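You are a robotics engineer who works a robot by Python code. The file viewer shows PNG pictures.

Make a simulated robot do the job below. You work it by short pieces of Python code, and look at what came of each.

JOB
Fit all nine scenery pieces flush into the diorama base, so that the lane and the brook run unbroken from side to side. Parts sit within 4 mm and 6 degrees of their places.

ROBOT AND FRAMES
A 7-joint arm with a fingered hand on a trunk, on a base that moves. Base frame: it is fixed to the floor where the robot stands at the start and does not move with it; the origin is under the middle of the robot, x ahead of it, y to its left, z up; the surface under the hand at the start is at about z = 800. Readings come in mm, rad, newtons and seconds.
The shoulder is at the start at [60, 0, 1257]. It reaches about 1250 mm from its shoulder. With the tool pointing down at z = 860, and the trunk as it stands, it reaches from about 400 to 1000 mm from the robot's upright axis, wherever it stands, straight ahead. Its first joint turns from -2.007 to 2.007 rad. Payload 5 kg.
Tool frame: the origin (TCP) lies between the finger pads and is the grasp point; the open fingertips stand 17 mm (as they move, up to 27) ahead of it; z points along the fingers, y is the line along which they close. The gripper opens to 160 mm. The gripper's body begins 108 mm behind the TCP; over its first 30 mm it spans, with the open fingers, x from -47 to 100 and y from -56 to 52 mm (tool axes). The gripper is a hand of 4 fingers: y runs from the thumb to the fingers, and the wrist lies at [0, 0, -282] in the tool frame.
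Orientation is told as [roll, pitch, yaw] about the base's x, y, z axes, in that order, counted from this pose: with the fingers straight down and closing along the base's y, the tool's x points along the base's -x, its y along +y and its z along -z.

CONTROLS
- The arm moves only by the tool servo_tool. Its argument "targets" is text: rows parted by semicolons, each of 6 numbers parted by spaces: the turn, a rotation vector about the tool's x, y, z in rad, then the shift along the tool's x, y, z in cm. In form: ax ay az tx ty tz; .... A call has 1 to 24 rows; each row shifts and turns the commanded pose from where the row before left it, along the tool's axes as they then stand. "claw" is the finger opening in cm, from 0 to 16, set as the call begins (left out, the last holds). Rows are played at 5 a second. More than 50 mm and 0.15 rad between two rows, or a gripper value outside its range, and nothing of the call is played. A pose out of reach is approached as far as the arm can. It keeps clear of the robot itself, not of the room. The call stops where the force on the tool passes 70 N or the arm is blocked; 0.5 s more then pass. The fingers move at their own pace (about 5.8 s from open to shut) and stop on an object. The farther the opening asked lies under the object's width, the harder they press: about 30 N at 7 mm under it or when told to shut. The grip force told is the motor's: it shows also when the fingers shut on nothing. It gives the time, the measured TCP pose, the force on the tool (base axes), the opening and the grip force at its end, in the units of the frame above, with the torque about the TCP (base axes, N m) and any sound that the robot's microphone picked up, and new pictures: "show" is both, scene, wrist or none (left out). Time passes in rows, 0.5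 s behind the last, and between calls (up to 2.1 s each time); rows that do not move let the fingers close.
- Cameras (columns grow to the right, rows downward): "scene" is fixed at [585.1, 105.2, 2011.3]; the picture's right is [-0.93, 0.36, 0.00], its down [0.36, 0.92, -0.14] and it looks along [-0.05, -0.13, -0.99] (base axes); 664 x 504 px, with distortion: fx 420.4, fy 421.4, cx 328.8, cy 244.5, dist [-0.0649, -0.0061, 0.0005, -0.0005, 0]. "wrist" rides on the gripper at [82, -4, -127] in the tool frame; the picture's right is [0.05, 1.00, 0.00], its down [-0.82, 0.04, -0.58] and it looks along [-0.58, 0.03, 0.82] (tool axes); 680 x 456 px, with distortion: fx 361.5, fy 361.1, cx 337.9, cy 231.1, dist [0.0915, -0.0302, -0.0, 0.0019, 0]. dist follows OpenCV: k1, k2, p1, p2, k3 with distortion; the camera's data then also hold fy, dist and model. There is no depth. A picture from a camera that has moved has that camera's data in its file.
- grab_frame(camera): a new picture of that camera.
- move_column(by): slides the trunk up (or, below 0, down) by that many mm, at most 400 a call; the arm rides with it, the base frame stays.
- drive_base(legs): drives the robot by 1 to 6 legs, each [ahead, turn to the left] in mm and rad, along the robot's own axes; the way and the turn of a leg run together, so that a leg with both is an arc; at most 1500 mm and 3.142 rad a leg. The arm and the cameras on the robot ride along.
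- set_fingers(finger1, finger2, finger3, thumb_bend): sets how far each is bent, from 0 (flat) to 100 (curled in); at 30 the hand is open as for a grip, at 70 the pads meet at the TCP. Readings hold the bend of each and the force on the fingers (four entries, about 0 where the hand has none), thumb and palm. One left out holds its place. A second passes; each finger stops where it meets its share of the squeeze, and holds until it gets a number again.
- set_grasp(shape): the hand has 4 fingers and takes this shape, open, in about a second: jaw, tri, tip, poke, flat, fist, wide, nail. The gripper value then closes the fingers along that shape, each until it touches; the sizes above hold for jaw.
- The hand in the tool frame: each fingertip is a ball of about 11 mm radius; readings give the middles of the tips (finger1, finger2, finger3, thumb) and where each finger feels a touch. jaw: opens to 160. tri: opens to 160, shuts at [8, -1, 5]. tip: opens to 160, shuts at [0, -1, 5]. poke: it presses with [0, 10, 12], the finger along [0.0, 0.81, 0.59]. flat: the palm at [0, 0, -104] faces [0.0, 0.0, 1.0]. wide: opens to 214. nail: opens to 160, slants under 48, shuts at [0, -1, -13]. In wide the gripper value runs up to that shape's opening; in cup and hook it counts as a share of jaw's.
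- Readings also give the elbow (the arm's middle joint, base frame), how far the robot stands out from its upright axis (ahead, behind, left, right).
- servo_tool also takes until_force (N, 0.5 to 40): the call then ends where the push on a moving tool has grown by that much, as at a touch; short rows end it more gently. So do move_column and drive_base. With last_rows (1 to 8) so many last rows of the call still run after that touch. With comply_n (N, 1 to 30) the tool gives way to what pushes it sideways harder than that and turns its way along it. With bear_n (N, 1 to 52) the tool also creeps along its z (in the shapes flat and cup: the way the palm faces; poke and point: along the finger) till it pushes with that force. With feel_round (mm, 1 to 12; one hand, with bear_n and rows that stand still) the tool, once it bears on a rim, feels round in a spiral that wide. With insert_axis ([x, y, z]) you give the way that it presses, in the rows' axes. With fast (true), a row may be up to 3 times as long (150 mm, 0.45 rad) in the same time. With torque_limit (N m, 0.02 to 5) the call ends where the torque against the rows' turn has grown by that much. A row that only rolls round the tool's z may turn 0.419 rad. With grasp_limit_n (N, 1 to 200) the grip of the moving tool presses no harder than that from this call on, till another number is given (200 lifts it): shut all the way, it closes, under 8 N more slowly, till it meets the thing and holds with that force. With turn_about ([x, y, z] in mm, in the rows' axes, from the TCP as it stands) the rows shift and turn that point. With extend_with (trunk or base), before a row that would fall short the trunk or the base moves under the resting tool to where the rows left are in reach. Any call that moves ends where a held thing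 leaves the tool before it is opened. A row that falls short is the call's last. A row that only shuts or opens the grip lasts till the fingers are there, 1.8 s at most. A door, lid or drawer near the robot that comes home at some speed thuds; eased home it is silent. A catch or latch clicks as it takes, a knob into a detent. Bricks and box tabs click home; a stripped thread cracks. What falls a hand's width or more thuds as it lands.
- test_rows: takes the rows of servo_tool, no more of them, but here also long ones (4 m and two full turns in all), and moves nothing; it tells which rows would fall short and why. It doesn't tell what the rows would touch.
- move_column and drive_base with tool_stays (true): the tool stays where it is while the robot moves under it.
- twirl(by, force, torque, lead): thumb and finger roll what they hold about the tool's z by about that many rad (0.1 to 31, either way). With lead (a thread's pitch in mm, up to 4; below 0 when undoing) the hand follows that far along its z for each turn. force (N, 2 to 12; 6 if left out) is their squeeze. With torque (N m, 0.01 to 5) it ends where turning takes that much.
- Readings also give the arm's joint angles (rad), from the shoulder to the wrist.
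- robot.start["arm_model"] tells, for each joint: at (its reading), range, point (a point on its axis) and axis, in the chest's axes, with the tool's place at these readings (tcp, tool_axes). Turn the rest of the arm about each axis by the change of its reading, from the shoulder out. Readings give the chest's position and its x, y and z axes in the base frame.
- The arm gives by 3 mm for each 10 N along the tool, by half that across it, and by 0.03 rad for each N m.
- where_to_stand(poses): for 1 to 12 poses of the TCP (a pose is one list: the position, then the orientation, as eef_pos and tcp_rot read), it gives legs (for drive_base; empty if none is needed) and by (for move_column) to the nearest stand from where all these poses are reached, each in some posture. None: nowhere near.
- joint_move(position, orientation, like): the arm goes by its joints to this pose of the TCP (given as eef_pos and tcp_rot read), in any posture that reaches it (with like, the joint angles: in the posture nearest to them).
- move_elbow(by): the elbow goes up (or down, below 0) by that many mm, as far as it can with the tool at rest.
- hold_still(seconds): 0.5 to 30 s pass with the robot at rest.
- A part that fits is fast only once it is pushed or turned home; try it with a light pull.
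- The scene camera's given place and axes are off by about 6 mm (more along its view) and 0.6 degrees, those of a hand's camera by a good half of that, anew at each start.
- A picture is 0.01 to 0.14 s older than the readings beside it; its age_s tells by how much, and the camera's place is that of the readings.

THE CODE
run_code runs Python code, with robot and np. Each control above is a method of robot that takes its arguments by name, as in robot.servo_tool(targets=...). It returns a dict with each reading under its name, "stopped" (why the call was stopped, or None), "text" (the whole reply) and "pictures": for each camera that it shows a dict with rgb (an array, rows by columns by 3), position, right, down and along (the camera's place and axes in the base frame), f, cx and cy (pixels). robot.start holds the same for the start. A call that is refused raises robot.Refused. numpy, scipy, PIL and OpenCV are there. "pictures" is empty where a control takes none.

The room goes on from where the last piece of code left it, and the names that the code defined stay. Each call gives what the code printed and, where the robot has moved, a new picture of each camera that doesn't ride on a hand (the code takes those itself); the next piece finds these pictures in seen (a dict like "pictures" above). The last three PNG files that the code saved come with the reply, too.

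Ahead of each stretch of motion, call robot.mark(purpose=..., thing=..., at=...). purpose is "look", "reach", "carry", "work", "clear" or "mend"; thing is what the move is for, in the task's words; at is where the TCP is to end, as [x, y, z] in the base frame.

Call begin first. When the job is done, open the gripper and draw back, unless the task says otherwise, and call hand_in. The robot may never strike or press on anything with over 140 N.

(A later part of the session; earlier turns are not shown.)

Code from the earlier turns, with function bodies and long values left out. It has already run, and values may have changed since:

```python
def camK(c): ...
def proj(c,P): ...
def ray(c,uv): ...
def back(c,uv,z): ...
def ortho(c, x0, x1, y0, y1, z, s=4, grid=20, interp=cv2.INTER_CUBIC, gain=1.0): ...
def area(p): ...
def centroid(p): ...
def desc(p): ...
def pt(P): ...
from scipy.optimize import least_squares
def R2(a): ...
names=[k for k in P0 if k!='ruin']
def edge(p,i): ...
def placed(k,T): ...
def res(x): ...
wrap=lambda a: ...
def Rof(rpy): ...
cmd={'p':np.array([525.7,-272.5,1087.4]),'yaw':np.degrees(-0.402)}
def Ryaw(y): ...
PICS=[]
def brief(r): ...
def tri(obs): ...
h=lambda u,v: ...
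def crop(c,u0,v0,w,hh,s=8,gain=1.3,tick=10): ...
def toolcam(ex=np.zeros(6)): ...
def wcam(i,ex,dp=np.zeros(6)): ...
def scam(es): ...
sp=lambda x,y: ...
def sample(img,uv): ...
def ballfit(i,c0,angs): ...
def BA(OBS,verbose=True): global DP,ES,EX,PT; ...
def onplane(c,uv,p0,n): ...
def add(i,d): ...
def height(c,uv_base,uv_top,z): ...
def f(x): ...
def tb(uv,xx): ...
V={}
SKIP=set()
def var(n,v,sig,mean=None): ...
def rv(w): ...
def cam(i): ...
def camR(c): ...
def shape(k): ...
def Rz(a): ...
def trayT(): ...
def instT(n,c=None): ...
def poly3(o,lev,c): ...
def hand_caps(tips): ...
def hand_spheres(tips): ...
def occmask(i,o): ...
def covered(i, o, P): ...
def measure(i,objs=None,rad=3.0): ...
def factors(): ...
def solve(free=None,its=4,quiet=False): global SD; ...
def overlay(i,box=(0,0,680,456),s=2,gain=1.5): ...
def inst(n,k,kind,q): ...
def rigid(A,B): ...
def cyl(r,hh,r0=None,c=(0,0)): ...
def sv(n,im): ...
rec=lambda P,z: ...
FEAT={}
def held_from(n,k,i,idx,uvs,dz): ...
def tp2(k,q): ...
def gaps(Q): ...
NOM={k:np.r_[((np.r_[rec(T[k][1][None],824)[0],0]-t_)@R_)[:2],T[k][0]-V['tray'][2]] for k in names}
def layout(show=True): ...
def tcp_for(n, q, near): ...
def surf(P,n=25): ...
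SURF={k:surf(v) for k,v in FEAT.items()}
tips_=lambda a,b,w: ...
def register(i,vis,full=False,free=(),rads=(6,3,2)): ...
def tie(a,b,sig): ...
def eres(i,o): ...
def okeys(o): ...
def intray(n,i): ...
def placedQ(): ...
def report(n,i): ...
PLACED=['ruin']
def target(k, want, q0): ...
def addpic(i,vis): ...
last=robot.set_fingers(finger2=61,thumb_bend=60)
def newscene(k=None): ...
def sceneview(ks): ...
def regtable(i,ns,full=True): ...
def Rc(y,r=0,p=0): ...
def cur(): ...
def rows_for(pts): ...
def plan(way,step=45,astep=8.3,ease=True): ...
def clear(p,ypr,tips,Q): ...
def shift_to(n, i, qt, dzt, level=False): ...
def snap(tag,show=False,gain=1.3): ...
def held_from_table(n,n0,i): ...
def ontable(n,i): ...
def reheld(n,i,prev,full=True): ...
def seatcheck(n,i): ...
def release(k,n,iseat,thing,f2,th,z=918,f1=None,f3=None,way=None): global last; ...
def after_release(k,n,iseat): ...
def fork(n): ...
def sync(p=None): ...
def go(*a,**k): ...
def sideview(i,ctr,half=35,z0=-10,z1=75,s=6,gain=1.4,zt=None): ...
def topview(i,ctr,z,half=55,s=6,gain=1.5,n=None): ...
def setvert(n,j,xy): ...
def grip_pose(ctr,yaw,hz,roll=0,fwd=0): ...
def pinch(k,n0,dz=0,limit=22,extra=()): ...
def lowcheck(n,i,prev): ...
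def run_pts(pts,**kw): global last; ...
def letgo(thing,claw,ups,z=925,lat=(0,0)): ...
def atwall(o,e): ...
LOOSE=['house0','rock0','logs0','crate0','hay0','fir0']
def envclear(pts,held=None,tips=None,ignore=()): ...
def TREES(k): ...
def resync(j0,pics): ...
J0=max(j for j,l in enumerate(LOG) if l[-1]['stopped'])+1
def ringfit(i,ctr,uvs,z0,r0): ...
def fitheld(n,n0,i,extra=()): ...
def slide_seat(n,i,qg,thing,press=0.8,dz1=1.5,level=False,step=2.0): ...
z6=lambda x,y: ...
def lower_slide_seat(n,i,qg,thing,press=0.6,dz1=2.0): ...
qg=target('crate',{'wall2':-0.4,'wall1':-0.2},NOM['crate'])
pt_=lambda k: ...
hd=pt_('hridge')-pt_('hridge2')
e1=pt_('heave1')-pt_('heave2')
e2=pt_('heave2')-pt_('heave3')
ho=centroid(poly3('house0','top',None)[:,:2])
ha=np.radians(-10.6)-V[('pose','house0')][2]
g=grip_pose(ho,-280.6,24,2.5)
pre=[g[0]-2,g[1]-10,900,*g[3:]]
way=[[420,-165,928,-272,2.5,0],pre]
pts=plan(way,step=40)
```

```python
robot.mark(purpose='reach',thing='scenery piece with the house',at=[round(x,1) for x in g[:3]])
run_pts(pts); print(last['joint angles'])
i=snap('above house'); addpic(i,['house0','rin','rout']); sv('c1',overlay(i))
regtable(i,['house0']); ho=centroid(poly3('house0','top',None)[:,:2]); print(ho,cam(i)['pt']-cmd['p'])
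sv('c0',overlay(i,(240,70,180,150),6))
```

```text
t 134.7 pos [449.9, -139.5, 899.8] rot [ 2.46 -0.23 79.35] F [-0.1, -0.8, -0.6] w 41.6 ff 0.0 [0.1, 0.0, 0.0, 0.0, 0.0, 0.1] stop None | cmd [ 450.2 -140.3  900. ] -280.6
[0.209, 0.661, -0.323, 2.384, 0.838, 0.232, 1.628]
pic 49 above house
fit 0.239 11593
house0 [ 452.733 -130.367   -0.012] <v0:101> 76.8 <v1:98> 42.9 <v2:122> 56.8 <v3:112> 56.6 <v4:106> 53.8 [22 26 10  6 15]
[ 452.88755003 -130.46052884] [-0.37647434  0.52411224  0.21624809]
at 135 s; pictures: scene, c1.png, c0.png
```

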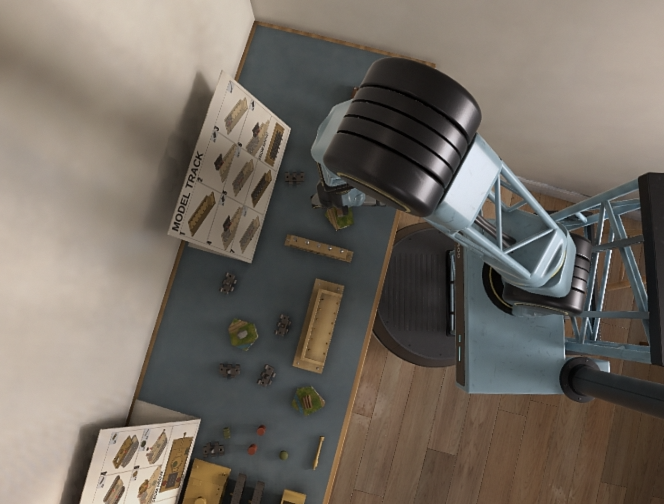

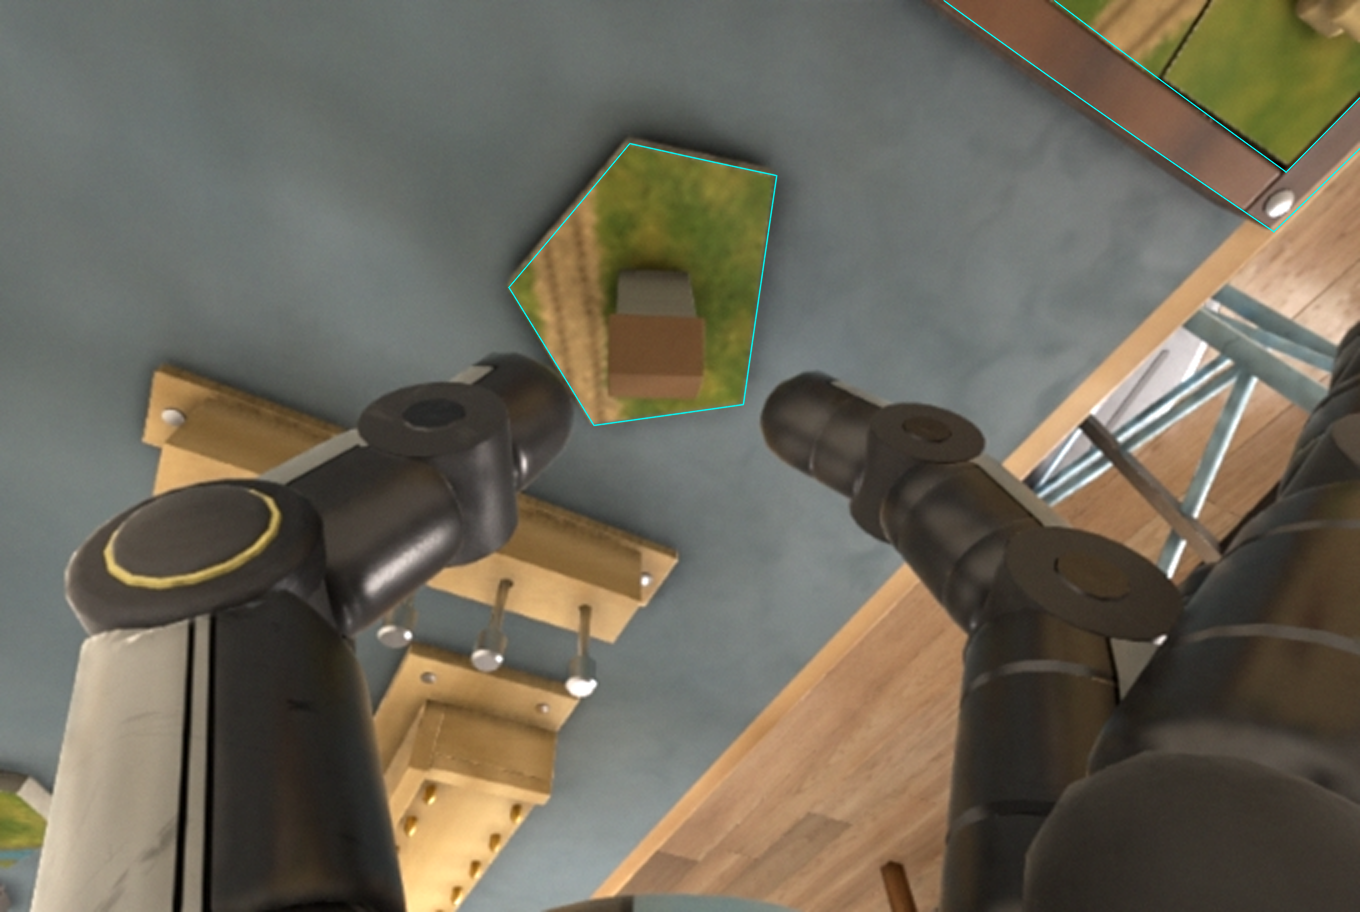

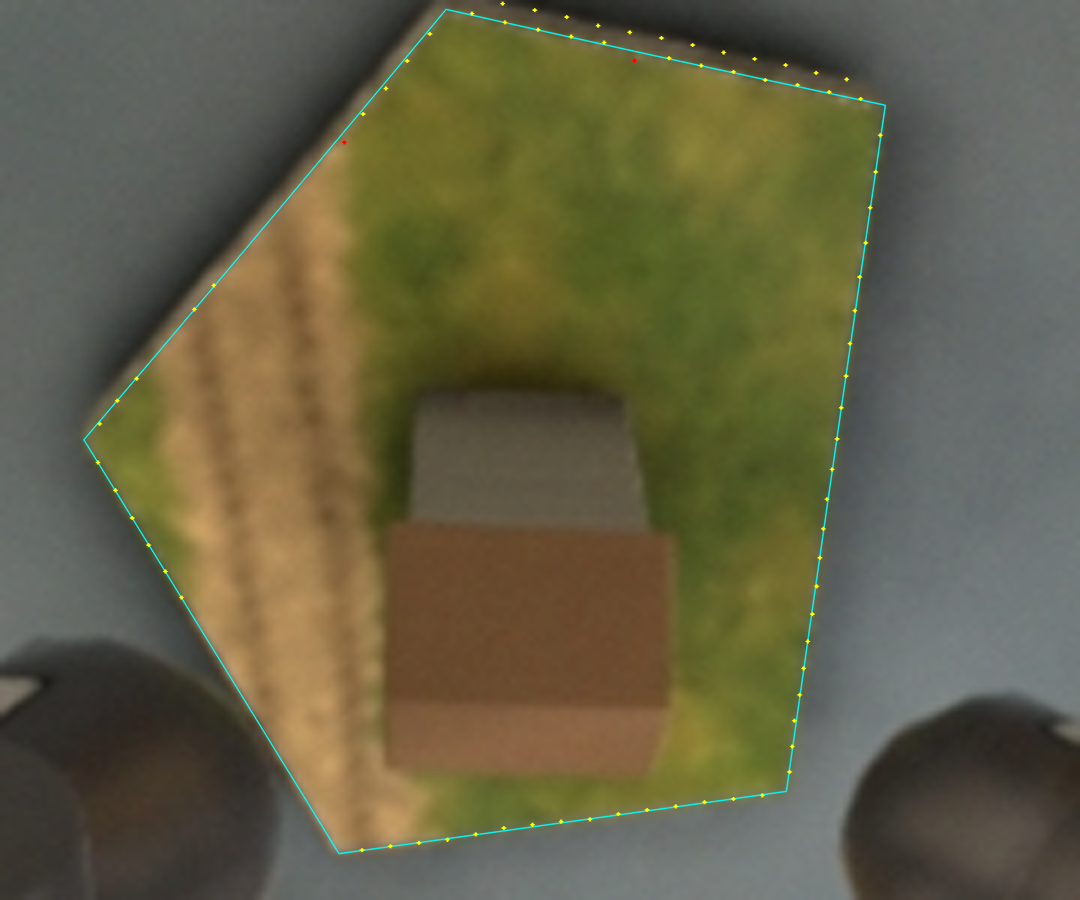

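```python
g=grip_pose(ho,-280.8,24,2.5)
go([[g[0],g[1],880,*g[3:]],g],step=20,ease='soft',claw=3.7)
i=snap('at house'); regtable(i,['house0']); print(cam(i)['pt'],g); sv('c1',overlay(i))
assert np.linalg.norm(cam(i)['pt']-g[:3])<2 and np.linalg.norm(last['force'])<2.5 and np.median(np.abs(eres(i,'house0')))<0.5
i=pinch('house','house0',0,limit=22)
LOOSE.remove('house0')
qg=target('house',{'wall1':-0.4,'gate':0,'crate':0},NOM['house']); Q=placedQ(); Q['house']=qg; print({k:v.round(2) for k,v in gaps(Q).items() if 'house' in k}); report('gateP',48)
```

```text
t 136.8 pos [452.7, -129.1, 834.1] rot [ 2.41 -0.29 79.3 ] F [-1.2, -0.2, -0.8] w 36.6 ff 0.0 [0.1, 0.0, 0.0, 0.0, 0.0, 0.0] stop None | cmd [ 452.2 -130.3  834.1] -280.8
pic 50 at house
fit 0.239 11694
house0 [ 452.714 -130.341   -0.013] <v0:101> 76.7 <v1:98> 42.9 <v2:122> 56.8 <v3:112> 56.8 <v4:106> 53.8 [14 34 43  5  5]
[ 452.59908058 -130.00342706  834.17489401] [np.float64(452.2177253450459), np.float64(-130.33275294715483), np.float64(834.0820535490795), -280.8, 2.5, 0]
t 138.9 pos [452.7, -129.1, 833.9] rot [ 2.41 -0.29 79.3 ] F [-0.4, -0.5, -0.3] w 18.9 ff 22.4 [0.1, 19.5, 0.0, 0.0, 19.4, 0.1] stop None | cmd [ 452.2 -130.3  834.1] -280.8
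[18.0, 66.0, 20.0, 66.0] [None, [0.0, 12.4, 4.4], None, [-0.4, -9.7, 4.4]] [0.14, -0.07, 0.18]
pic 51 house gripped
dp [-0.14 -0.83  0.23] [ 0. -0.  0.] {'houseH': (97, 0.15)}
[ -0.499  -1.218 -23.608  -1.397  -0.042   0.005] [ -0.391  -0.171 -22.897  -1.394  -0.053   0.013] [0.119 0.078 0.371 0.004 0.009 0.008]
corner heights [0.1  0.72 1.23 1.28 0.59]
fit 0.239 11802
[ -0.412  -0.168 -22.891  -1.394  -0.053   0.013] [0.08 0.71 1.23 1.29 0.58]
target [146.83 122.35] 190.93 res [-0.22 -0.07  0.2   0.62  0.11  0.7 ]
{('gate', 'house'): array([0.2 , 0.62]), ('house', 'crate'): array([0.11, 0.7 ]), ('house', 'wall1'): array([-0.62, -0.47])}
gate at [152.9   41.85] 137.13 dz 0.0 tilt [0. 0.] {'well': [0.87, -0.33], 'wall0': [0.96, 1.61], 'wall1': [-0.17, 1.18]}
at 139 s; pictures: scene, c1.png, c0.png
```

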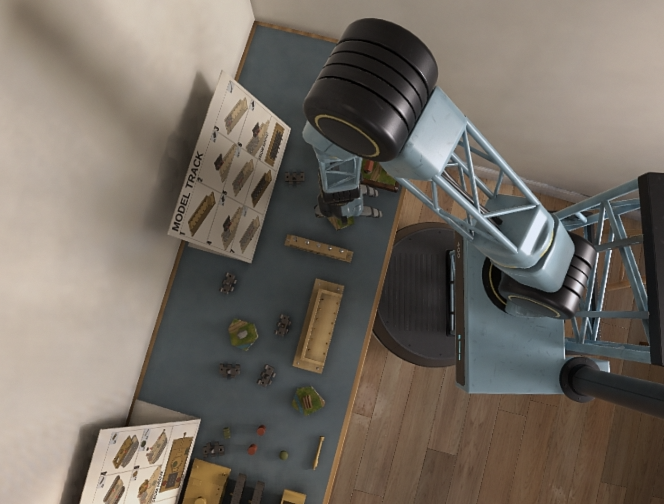

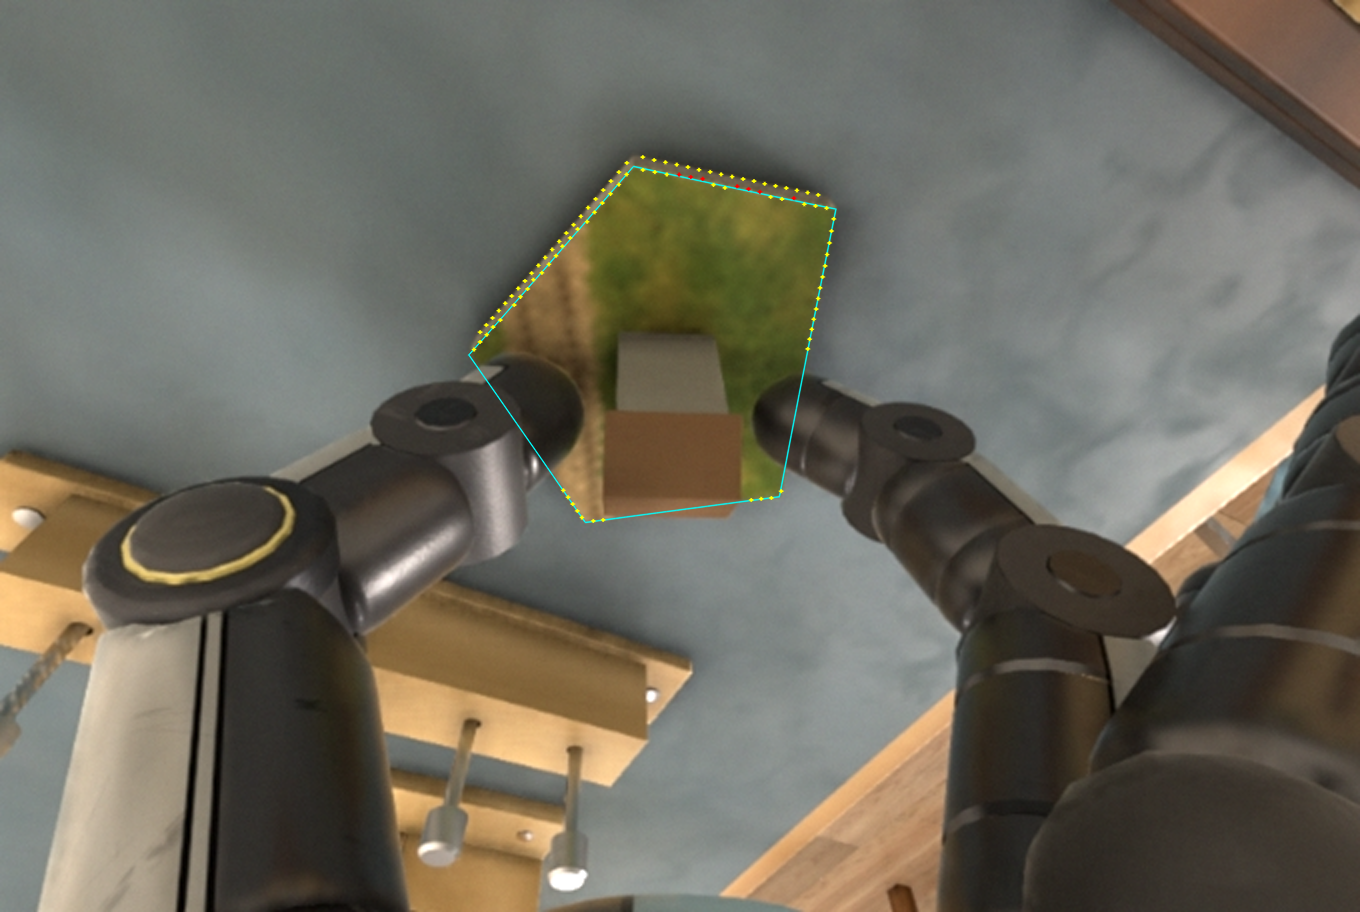

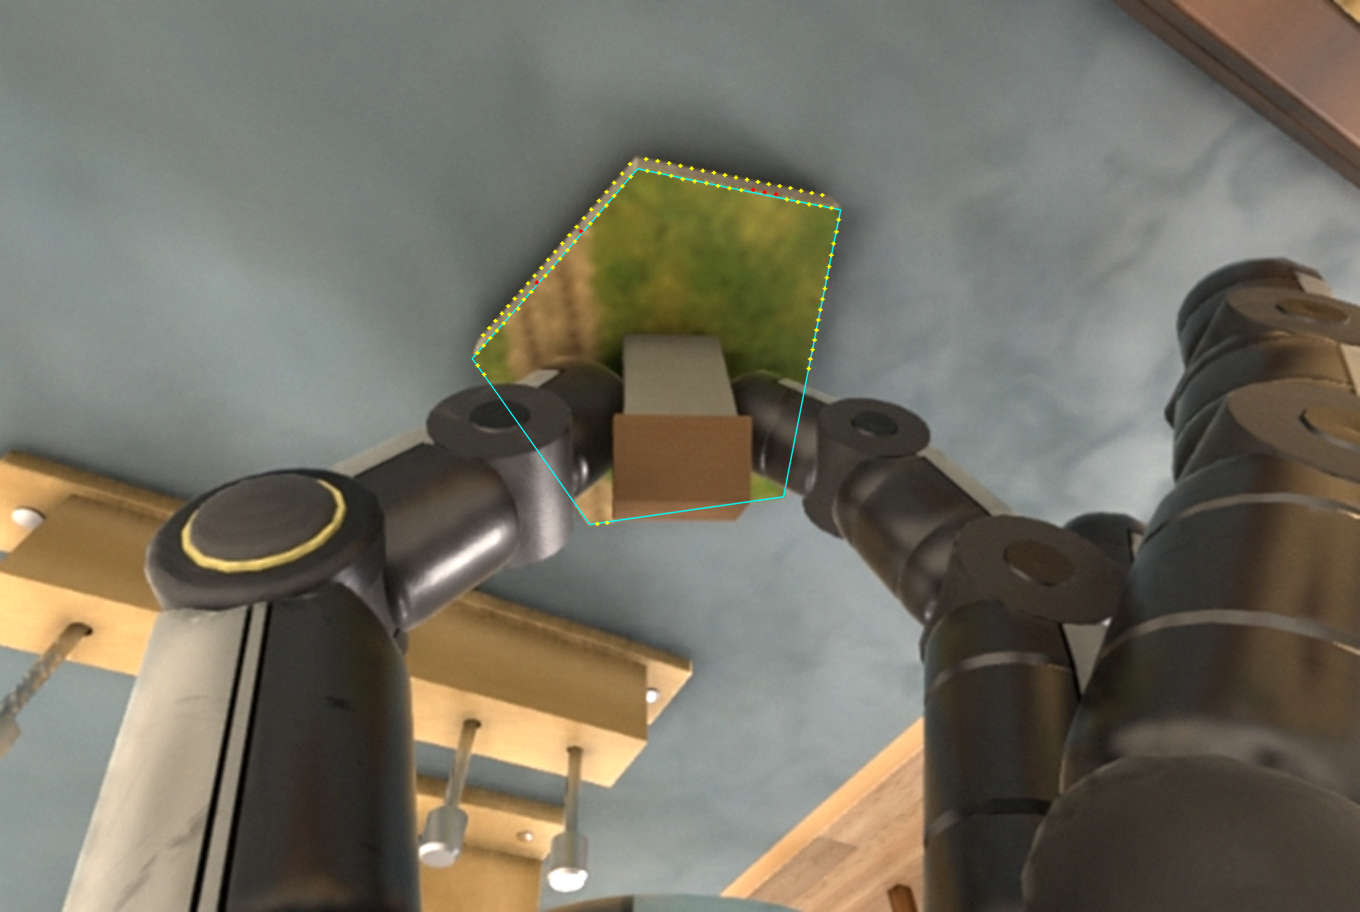

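```python
tg=shift_to('houseH',51,qg+[-13,-0.5,0],18,level=True); tg[3]=-306+wrap(tg[3]+306); print(np.round(tg,1))
way=[[*cmd['p'][:2],912,cmd['yaw'],2.5,0],[tg[0],tg[1],920,*tg[3:]],tg]
pts=plan(way,step=30); e=envclear(pts,'houseH',tips_(95,95,20)); print(len(pts),e,robot.test_rows(targets=rows_for(pts))['text'][:200])
assert all(v>6 for k,v in e.items() if k!='tray')
robot.mark(purpose='carry',thing='scenery piece with the house',at=[round(x,1) for x in shift_to('houseH',51,qg,0,True)[:3]])
run_pts(pts); print(last['joint angles'])
i=snap('house over slot'); reheld('houseH2',i,'houseH'); sv('c0',overlay(i))
```

```text
[ 243.8 -271.5  864.8 -305.6    3.1   -0.5]
13 {'tray': 6, 'wellP+': 18, 'gateP': 22} every row is in reach
fingertips at the last pose, as now bent (base frame): [[141.0, -234.0, 870.0], [228.0, -260.0, 860.0], [177.0, -187.0, 870.0], [259.0, -282.0, 861.0]]
t 142.0 pos [243.2, -271.1, 864.2] rot [ 3.04 -0.74 54.66] F [-0.8, 0.6, -1.0] w 18.9 ff 22.3 [0.0, 19.5, 0.0, 0.0, 19.4, 0.1] stop None | cmd [ 243.8 -271.5  864.8] -305.64
[0.705, 0.792, -0.386, 2.248, 0.929, 0.305, 1.457]
pic 52 house over slot
fit 0.24 12182
fit 0.241 12186
dp [ 0.71 -0.49 -0.19] [-0.    0.   -0.09] {'houseH2': (92, 0.13), 'rin': (37, 0.78), 'rout': (80, 0.3), 'ruin': (11, 0.46), 'wellP+': (6, 0.07), 'gateP': (25, 0.09), 'treeP+': (72, 0.17), 'firP+': (14, 0.13), 'crateP': (41, 0.33)}
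slip [-0.02   0.025  0.031  0.001  0.002 -0.   ]
house at [133.62 122.45] -168.89 dz 17.26 tilt [-0.13 -0.01] {'gate': [3.15, 3.39], 'crate': [1.84, 2.5], 'wall1': [12.48, 12.9]}
at 142 s; pictures: scene, c0.png
```

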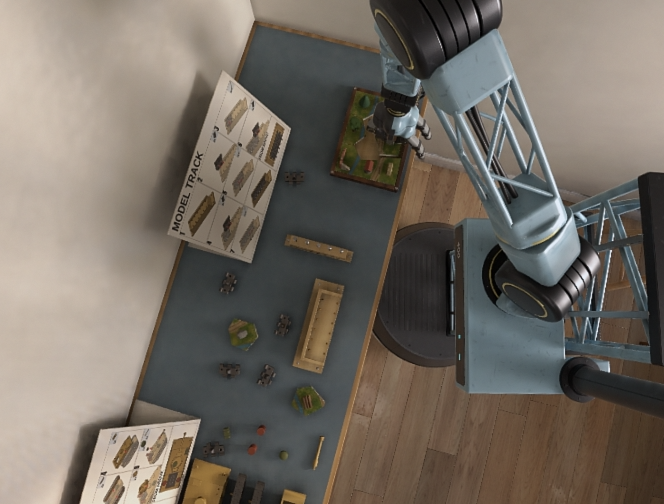

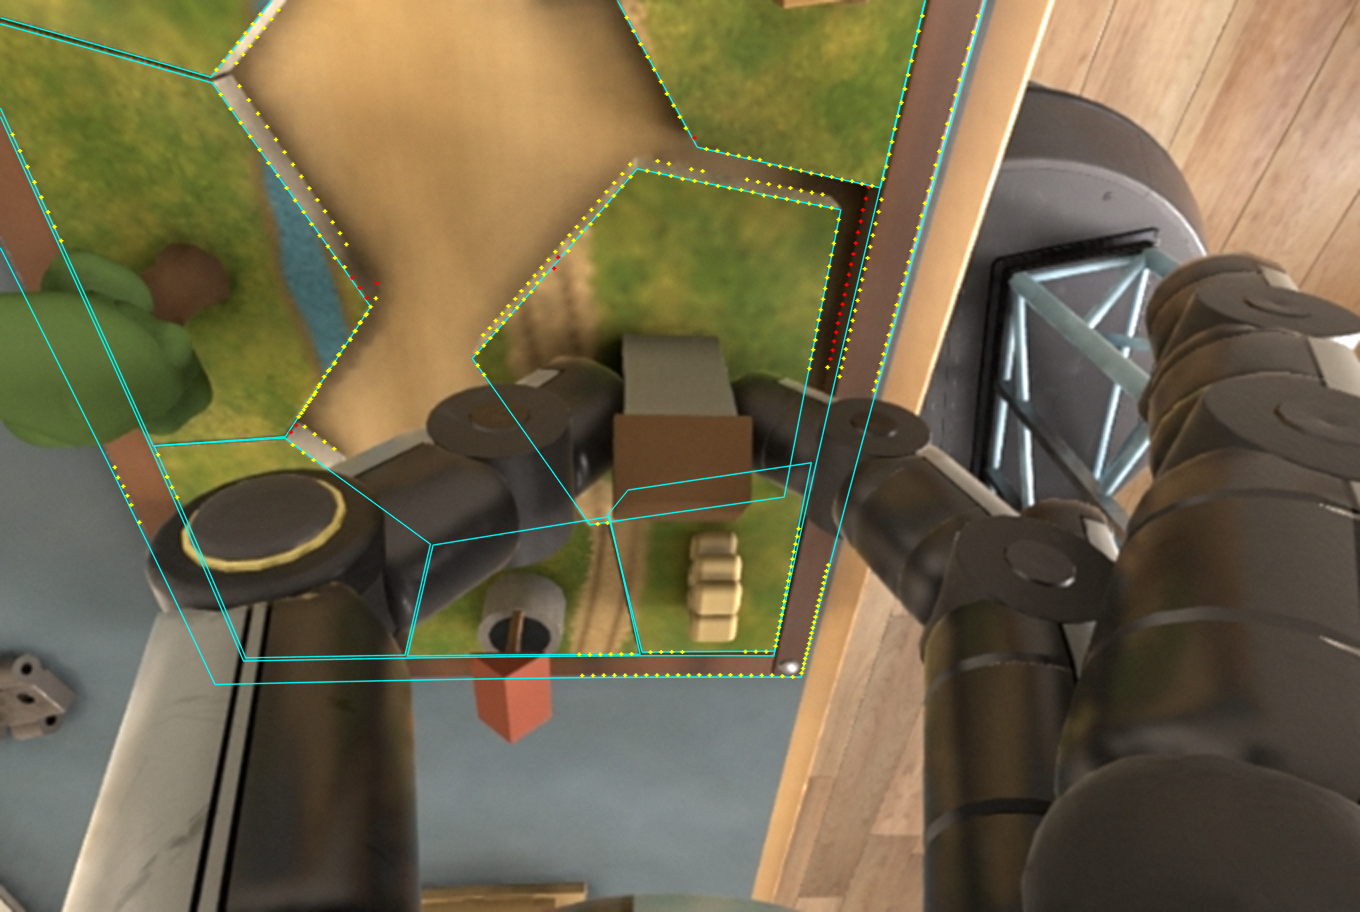

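```python
qg=target('house',{'wall1':-0.5,'gate':0,'crate':0},NOM['house']); qg[2]-=np.radians(0.2)
t0=shift_to('houseH2',52,qg+[-13,-0.6,0],3); t1=shift_to('houseH2',52,qg+[-6,-2.3,0],2.3); t2=shift_to('houseH2',52,qg+[0,-1.9,0],2)
go([t0,t1,t2],step=3.5,still=2)
R_,_=trayT(); print('force in tray axes',(np.array(last['mean force'])@R_).round(1),(np.array(last['ft_torque'])@R_).round(2))
i=snap('house at rim'); fork('gateP')
inst('houseH3','house','held',V[('pose','houseH2')]); tie('houseH2','houseH3',[.5,.5,.2,.02,.01,.02])
for e in range(5): SKIP.add((i,'houseH3',e,'bot'))
register(i,['houseH3','rin','rout']+PLACED,True,[('pose','houseH3'),('pose','gateP+')],rads=(3.4,3,2)); report('houseH3',i); report('gateP+',i); print((V[('pose','houseH3')]-V[('pose','houseH2')]).round(3))
sv('c0',crop(PICS[i],200,60,290,310,4,1.5,tick=1000))
```

```text
target [146.95 122.37] 190.92 res [-0.23 -0.06  0.2   0.62  0.14  0.66]
t 144.2 pos [235.5, -261.7, 849.7] rot [ 2.98 -0.63 54.03] F [-0.2, -1.2, -1.0] w 18.9 ff 22.1 [0.0, 19.0, 0.0, 0.0, 20.1, 0.0] stop None | cmd [ 234.2 -262.   849.6] -306.03
force in tray axes [-1.   0.9 -0.1] [0.03 0.02 0.05]
pic 53 house at rim
fit 0.241 12471
fit 0.241 12471
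dp [-0.88 -0.25 -0.16] [-0.01 -0.    0.01] {'houseH3': (55, 0.13), 'rout': (88, 0.14), 'ruin': (11, 0.4), 'wellP+': (6, 0.37), 'gateP+': (32, 0.35), 'treeP+': (50, 0.11), 'firP+': (12, 0.05), 'crateP': (22, 0.57)}
house at [146.71 120.66] -169.27 dz 2.69 tilt [0.32 0.35] {'gate': [-0.5, -0.28], 'crate': [1.88, 2.24], 'wall1': [-0.38, -0.49]}
gate at [153.4   41.17] 136.7 dz -0.0 tilt [0. 0.] {'well': [1.02, 0.29], 'wall0': [0.42, 0.71], 'wall1': [-0.37, 0.3]}
[-0.448 -0.075 -0.027  0.004 -0.004 -0.008]
at 144 s; pictures: scene, c0.png
```

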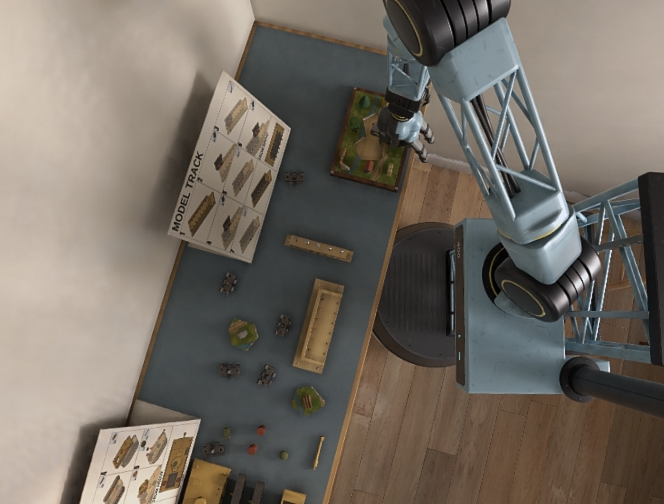

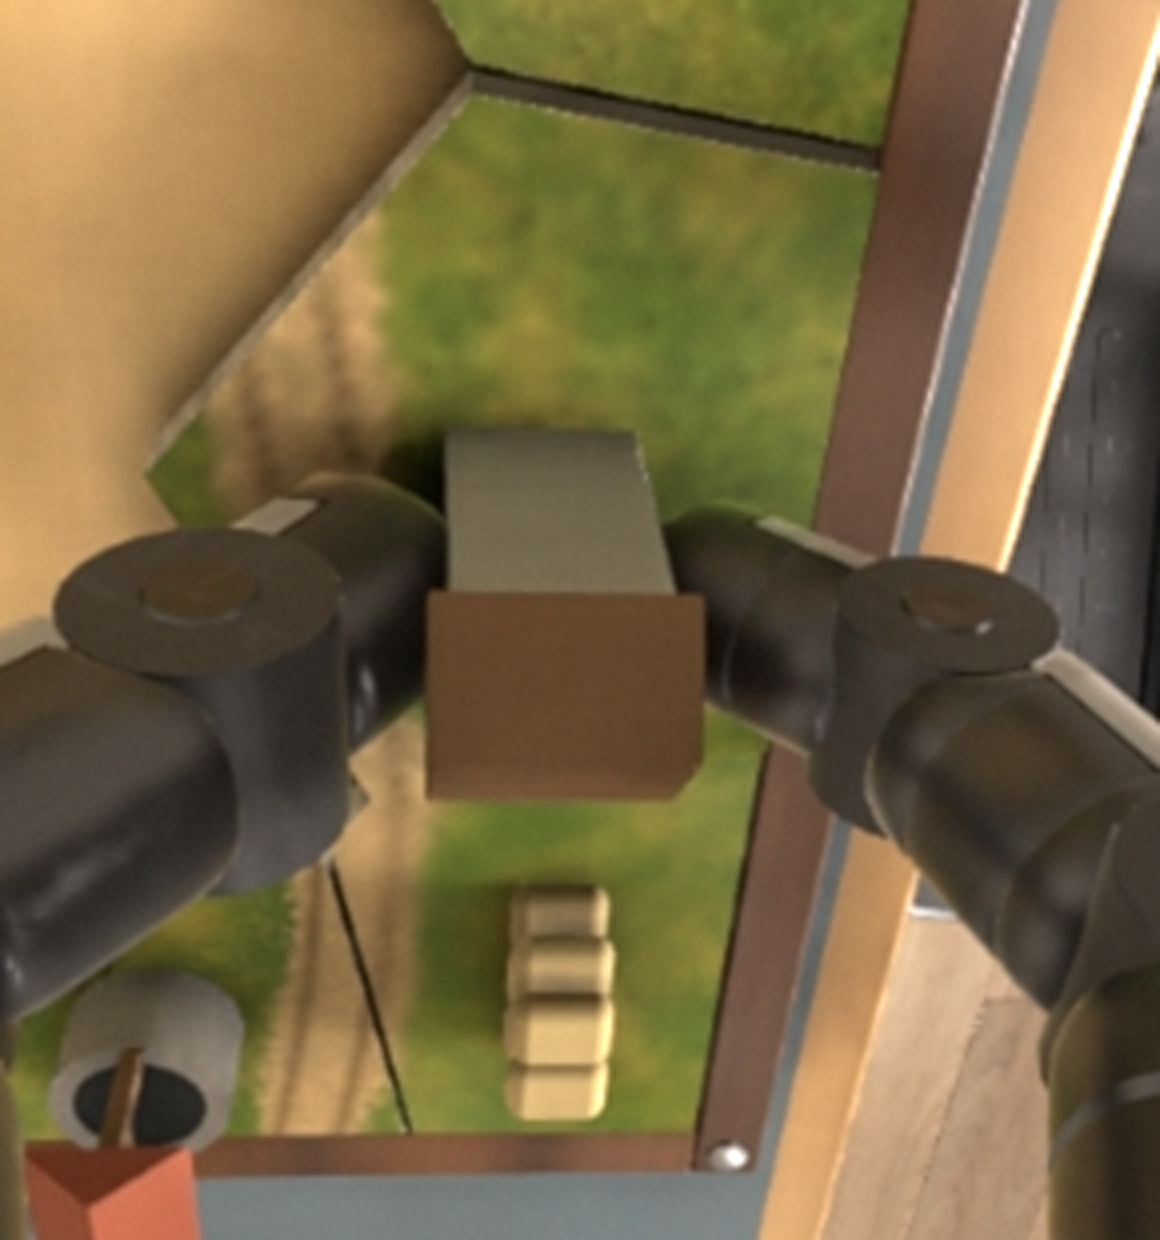

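```python
qg=target('house',{'wall1':-0.6,'crate':0.85},NOM['house'])
j=slide_seat('houseH3',53,qg,'scenery piece with the house',press=0.6,dz1=1.3)
assert abs(intray('houseH3',j)[1])<1.0
letgo('scenery piece with the house',3.8,[0.3,0.5,0.8,1.5,3],z=930)
i=after_release('house','houseH3',j); report('gateP+',i)
```

```text
target [146.87 121.87] 190.68 res [ 0.09 -0.09 -0.16  0.16]
t 145.5 pos [234.9, -261.9, 847.5] rot [ 2.98 -0.74 54.03] F [4.1, -2.2, 1.5] w 18.9 ff 21.8 [0.0, 19.1, 0.0, 0.0, 22.9, 0.1] stop None | cmd [ 233.4 -262.9  846.3] -306.07
force in tray axes [-3.9 -0.5  2.2] [ 0.01 -0.    0.03]
pic 54 houseH3 seated
dp [-0.49 -0.21 -0.09] [-0.03  0.    0.  ] {'rout': (91, 0.16), 'ruin': (10, 0.59), 'wellP+': (7, 0.65), 'gateP+': (32, 0.33), 'treeP+': (50, 0.12), 'firP+': (12, 0.08), 'crateP': (23, 0.48)}
house at [146.78 120.88] -169.29 dz 0.57 tilt [0.33 0.45] {'gate': [-0.31, -0.07], 'crate': [1.66, 2.01], 'wall1': [-0.44, -0.57]}
t 149.9 pos [233.7, -263.1, 930.4] rot [ 2.98 -0.74 54.03] F [-0.6, 0.7, 0.8] w 40.6 ff 0.1 [0.0, 0.1, 0.1, 0.0, 0.1, 0.1] stop None | cmd [ 233.4 -262.9  930. ] -306.07
pic 55 house placed
fit 0.239 12948
fit 0.239 12950
dp [ 0.09 -0.29  0.06] [-0.05 -0.01  0.02] {'rout': (86, 0.17), 'ruin': (23, 0.22), 'wellP+': (5, 0.27), 'gateP+': (33, 0.15), 'treeP+': (46, 0.18), 'firP+': (4, 0.14), 'crateP': (14, 0.14), 'houseP': (43, 0.15)}
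house at [146.85 120.19] -169.7 dz 0.0 tilt [0. 0.] {'gate': [-0.37, 0.06], 'crate': [2.51, 2.55], 'wall1': [-0.32, -0.97]}
gate at [153.45  40.47] 136.45 dz 0.0 tilt [0. 0.] {'well': [0.89, 0.41], 'house': [-0.37, 0.06], 'wall0': [-0.19, -0.1], 'wall1': [-0.29, 0.01]}
at 150 s; pictures: scene, w54.png, c0.png
```

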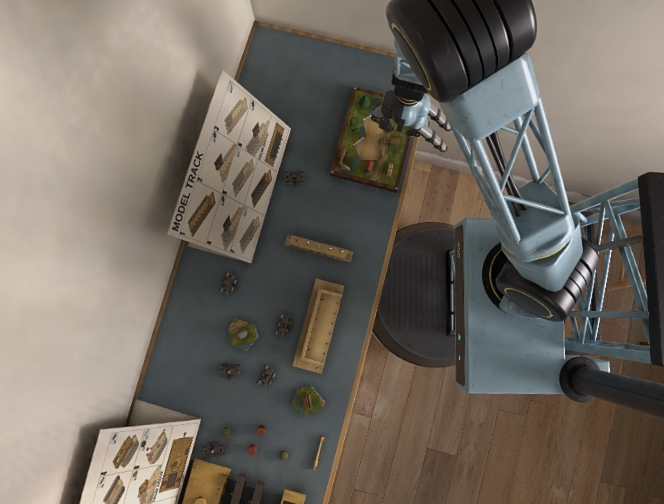

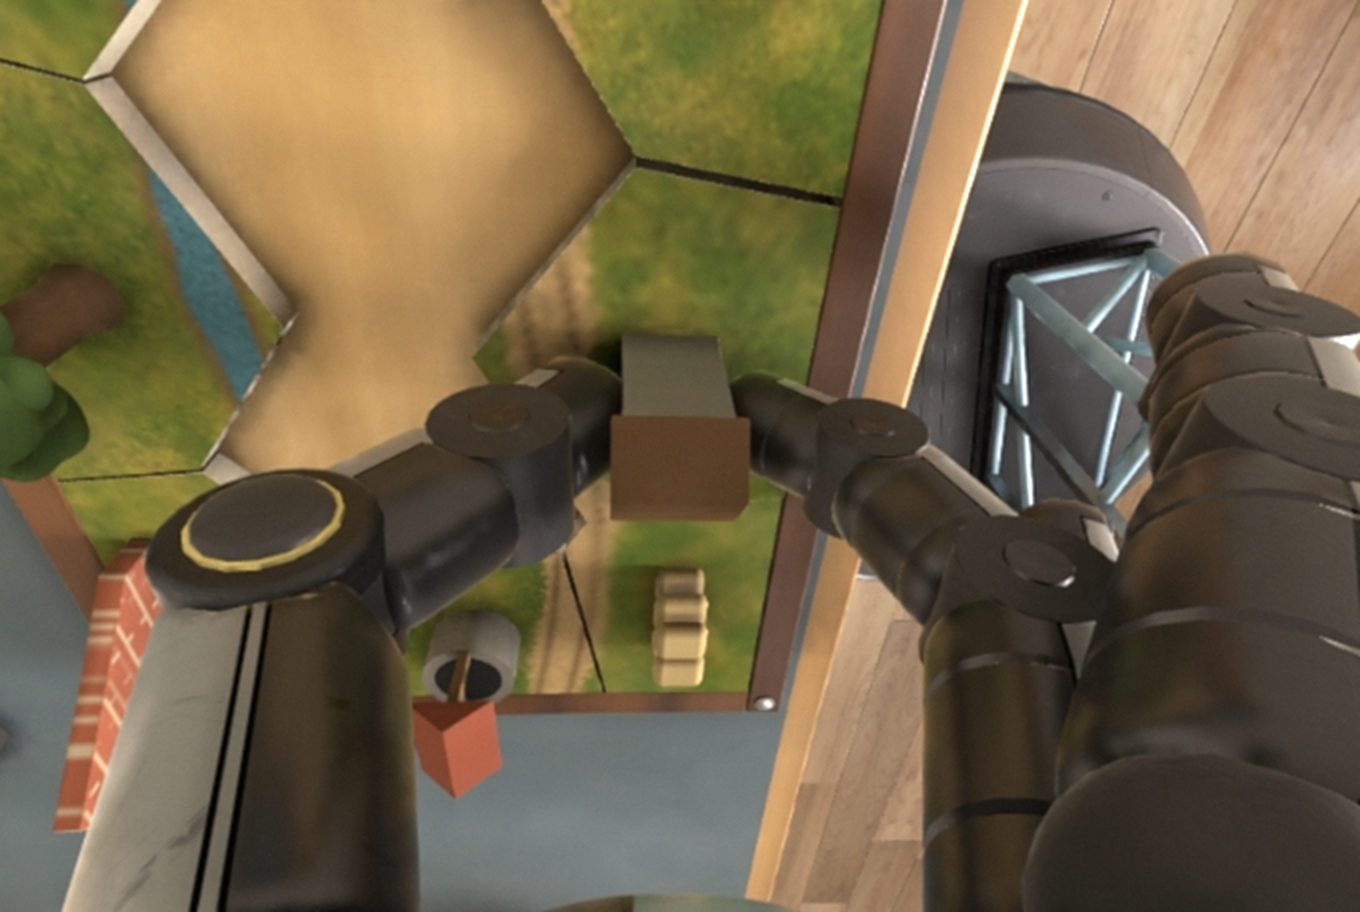

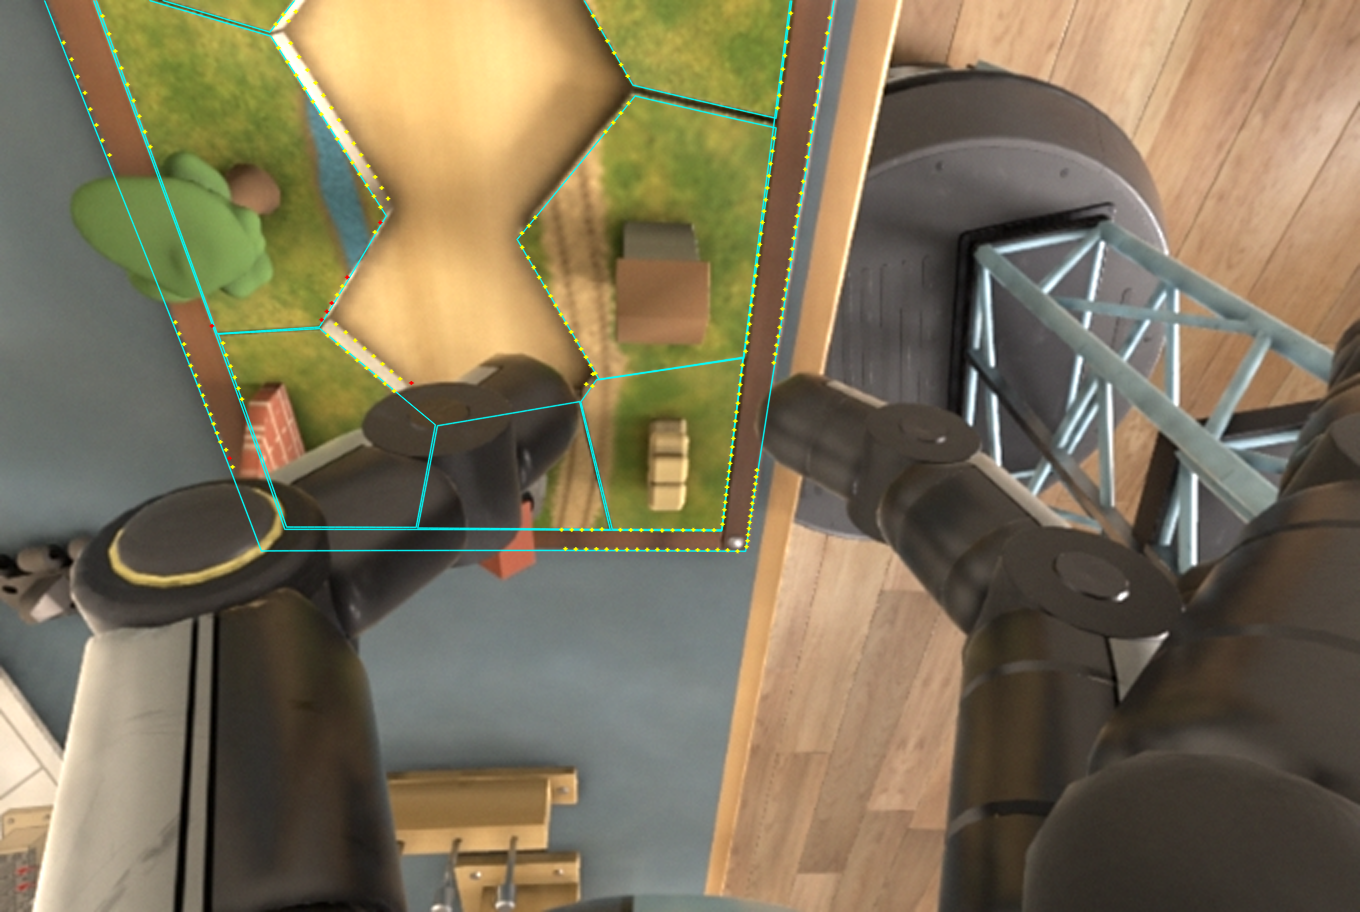

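```python
def layout(show=True):
    def f(x):
        Q={k:x[2+3*i:5+3*i] for i,k in enumerate(names)}; Q['ruin']=np.zeros(3)
        return np.r_[np.concatenate([g-(x[1] if k[1].startswith('wall') else x[0]) for k,g in gaps(Q).items()]),(x[1]-x[0]/2+0.2)*5]
    s=least_squares(f,np.r_[1,.3,np.concatenate([NOM[k] for k in names])],loss='soft_l1',f_scale=0.5)
    for i,k in enumerate(names): NOM[k]=s.x[2+3*i:5+3*i]
    print('gap',s.x[:2].round(2),'rms',np.std(s.fun).round(2))
    Q=placedQ()
    for k in names: print(k,NOM[k][:2].round(1),round(wrap(np.degrees(NOM[k][2])),1),'' if k not in Q else ((Q[k]-NOM[k])[:2].round(1),round(wrap(np.degrees(Q[k][2]-NOM[k][2])),1)))
layout()
R_,t_=trayT()
for k,ys,w_ in (('logs',(-125.6,-305.6),16),('rock',(-120,-131,-142,-150,-300,-311,-322,-330),22)):
    pp=t_+R_@np.r_[NOM[k][:2],21]
    for y in ys:
        print(k,y,'flat',clear(pp,[y,2.5],tips_(124,124,w_+14),placedQ()),'| sag',clear(pp,[y,2.5],tips_(95,95,w_),placedQ()))
for y in (-276,-96):
    pts=plan([[600,60,935,(y-306)/2,2.5,0],[727,324,900,y,2.5,0],[727,324,832,y,2.5,0]],step=80,astep=20); print(y,len(pts),robot.test_rows(targets=rows_for(pts))['text'][:300])
cr=centroid(poly3('rock0','top',None)[:,:2])
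sv('c0',np.hstack([sideview(j,cr,z0=-25,z1=50,gain=1.5) for j in (13,27,42,43)]))
```

```text
gap [0.67 0.16] rms 0.57
tree [ 23.8 134.9] 129.4 (array([-0.1, -0.2]), np.float64(-0.2))
house [146.1 121.7] -169.4 (array([ 0.7, -1.5]), np.float64(-0.3))
well [93.4 27.3] -34.2 (array([ 0.1, -0.3]), np.float64(-0.1))
gate [153.2  41. ] 136.3 (array([ 0.2, -0.5]), np.float64(0.2))
hay [100.6 232.4] 5.5 (array([-0.7,  0.7]), np.float64(0.1))
rock [ 88.  165.5] 85.1 
fir [ 33.3 220.6] 58.4 (array([-0.2,  0.3]), np.float64(0.0))
crate [154.7 210.9] 125.1 (array([0.8, 0.3]), np.float64(-0.0))
logs [80.4 90.4] -173.6 
logs -125.6 flat {'house': [121.0, 72.0, 107.0, 7.0]} | sag {'ruin': [8.0, 26.0, 45.0, 74.0], 'tree': [50.0, 17.0, 2.0, 61.0], 'house': [120.0, 65.0, 107.0, 10.0]}
logs -305.6 flat {'tree': [95.0, 67.0, 114.0, 15.0], 'house': [13.0, 7.0, 44.0, 72.0]} | sag {'gate': [53.0, 34.0, 4.0, 79.0], 'house': [-6.0, 10.0, 35.0, 66.0]}
rock -120 flat {'tree': [7.0, -0.0, 34.0, 73.0]} | sag {'tree': [-11.0, 3.0, 26.0, 66.0]}
rock -131 flat {'tree': [12.0, 8.0, 47.0, 71.0]} | sag {'tree': [-6.0, 10.0, 40.0, 65.0], 'fir': [60.0, 30.0, 14.0, 67.0]}
rock -142 flat {'fir': [58.0, 21.0, 15.0, 75.0], 'house': [109.0, 75.0, 123.0, 8.0]} | sag {'tree': [5.0, 18.0, 53.0, 63.0], 'fir': [46.0, 24.0, 0.0, 69.0], 'house': [109.0, 68.0, 121.0, 10.0]}
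rock -150 flat {'fir': [48.0, 16.0, 10.0, 77.0], 'house': [112.0, 75.0, 122.0, 3.0]} | sag {'tree': [14.0, 24.0, 61.0, 61.0], 'fir': [35.0, 20.0, -7.0, 70.0], 'house': [112.0, 69.0, 120.0, 6.0]}
rock -300 flat {'tree': [112.0, 72.0, 103.0, -2.0]} | sag {'tree': [112.0, 66.0, 102.0, 0.0], 'crate': [-2.0, 20.0, 41.0, 74.0], 'house': [61.0, 25.0, 11.0, 65.0]}
rock -311 flat {'tree': [113.0, 71.0, 98.0, 7.0]} | sag {'tree': [113.0, 64.0, 97.0, 8.0], 'crate': [5.0, 26.0, 58.0, 73.0], 'house': [46.0, 18.0, 1.0, 67.0]}
rock -322 flat {'house': [41.0, 8.0, 12.0, 75.0]} | sag {'house': [31.0, 11.0, -7.0, 69.0]}
rock -330 flat {'fir': [114.0, 76.0, 126.0, 12.0], 'house': [32.0, 3.0, 13.0, 76.0]} | sag {'fir': [114.0, 70.0, 126.0, 13.0], 'house': [21.0, 6.0, -5.0, 69.0]}
-276 12 every row is in reach
fingertips at the last pose, as now bent (base frame): [[600.0, 307.0, 854.0], [697.0, 327.0, 829.0], [608.0, 367.0, 853.0], [759.0, 321.0, 828.0]]
-96 13 every row is in reach
fingertips at the last pose, as now bent (base frame): [[854.0, 341.0, 854.0], [757.0, 321.0, 829.0], [847.0, 282.0, 853.0], [695.0, 328.0, 828.0]]
at 150 s; pictures: scene, c0.png
```

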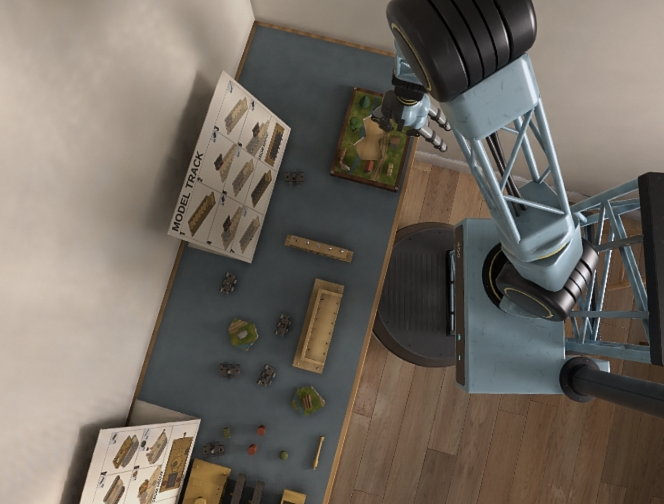

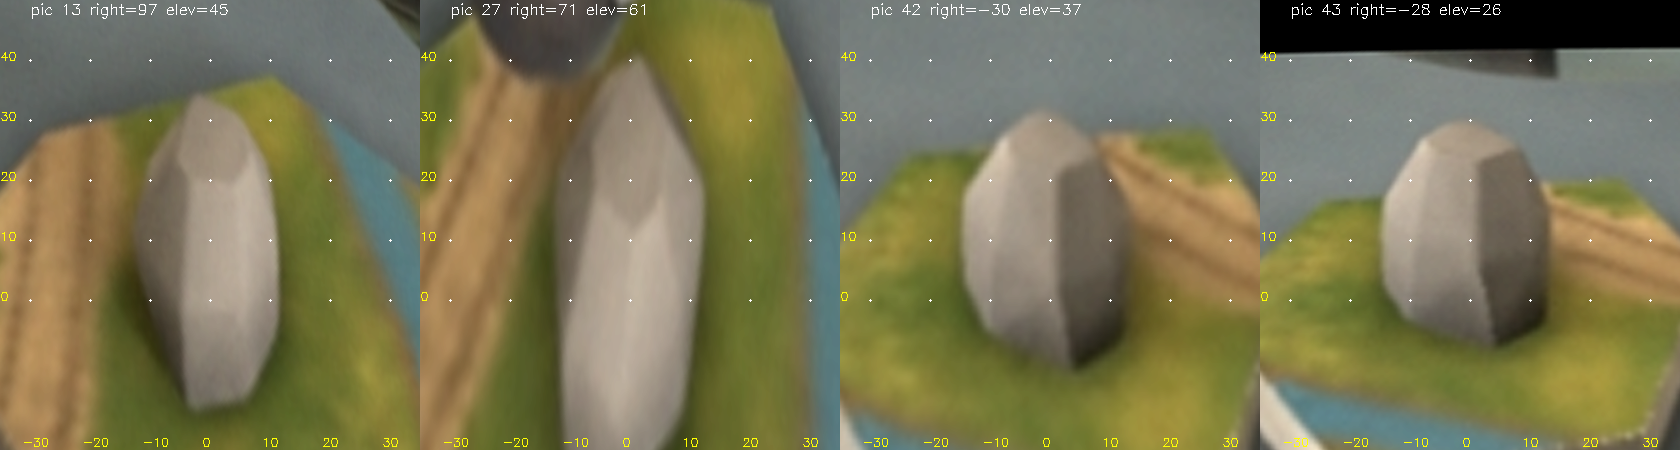

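```python
resync(J0,range(21,56))
cl=centroid(poly3('logs0','top',None)[:,:2])
g=grip_pose(cl,-276,21,2.5); pre=[g[0]-1,g[1]-9,895,*g[3:]]
way=[[620,150,930,-285,2.5,0],pre]
pts=plan(way,step=45); print(len(pts),envclear(pts),robot.test_rows(targets=rows_for(pts))['text'][:50])
robot.mark(purpose='reach',thing='scenery piece with the log pile',at=[round(x,1) for x in g[:3]])
run_pts(pts,claw=3.4); print(last['joint angles'],last['elbow'])
i=snap('above logs'); addpic(i,['logs0']); sv('c1',overlay(i))
regtable(i,['logs0']); cl=centroid(poly3('logs0','top',None)[:,:2]); print(cl,cam(i)['pt']-cmd['p'])
sv('c0',overlay(i,(240,70,180,150),6))
```

```text
G [ 0.    0.19 -0.34] [ 0.03 -0.04  0.01] rms 0.87
18 {'jig': 23} every row is in reach
fingertips at the last pose,
t 154.2 pos [725.9, 315.6, 897.8] rot [ 2.64 -0.06 83.94] F [-0.1, 0.2, -0.7] w 33.2 ff 0.1 [0.0, 0.1, 0.0, 0.1, 0.1, 0.1] stop None | cmd [725.3 314.8 895. ] -276.0
[-1.026, 0.805, -0.492, 2.08, 0.82, 0.51, 2.747] [522.3, 402.3, 1575.8]
pic 56 above logs
fit 0.239 13028
logs0 [728.193 323.152  -0.014] <v0:112> 10.3 <v1:143> 55.3 <v2:123> 37.3 <v3:120> 48.5 <v4:104> 48.5 <v5:117> 59.8 [ 1 32 22 10  6  7]
[728.64389107 323.19424837] [0.29137957 0.3911159  1.40959877]
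at 154 s; pictures: scene, c1.png, c0.png
```

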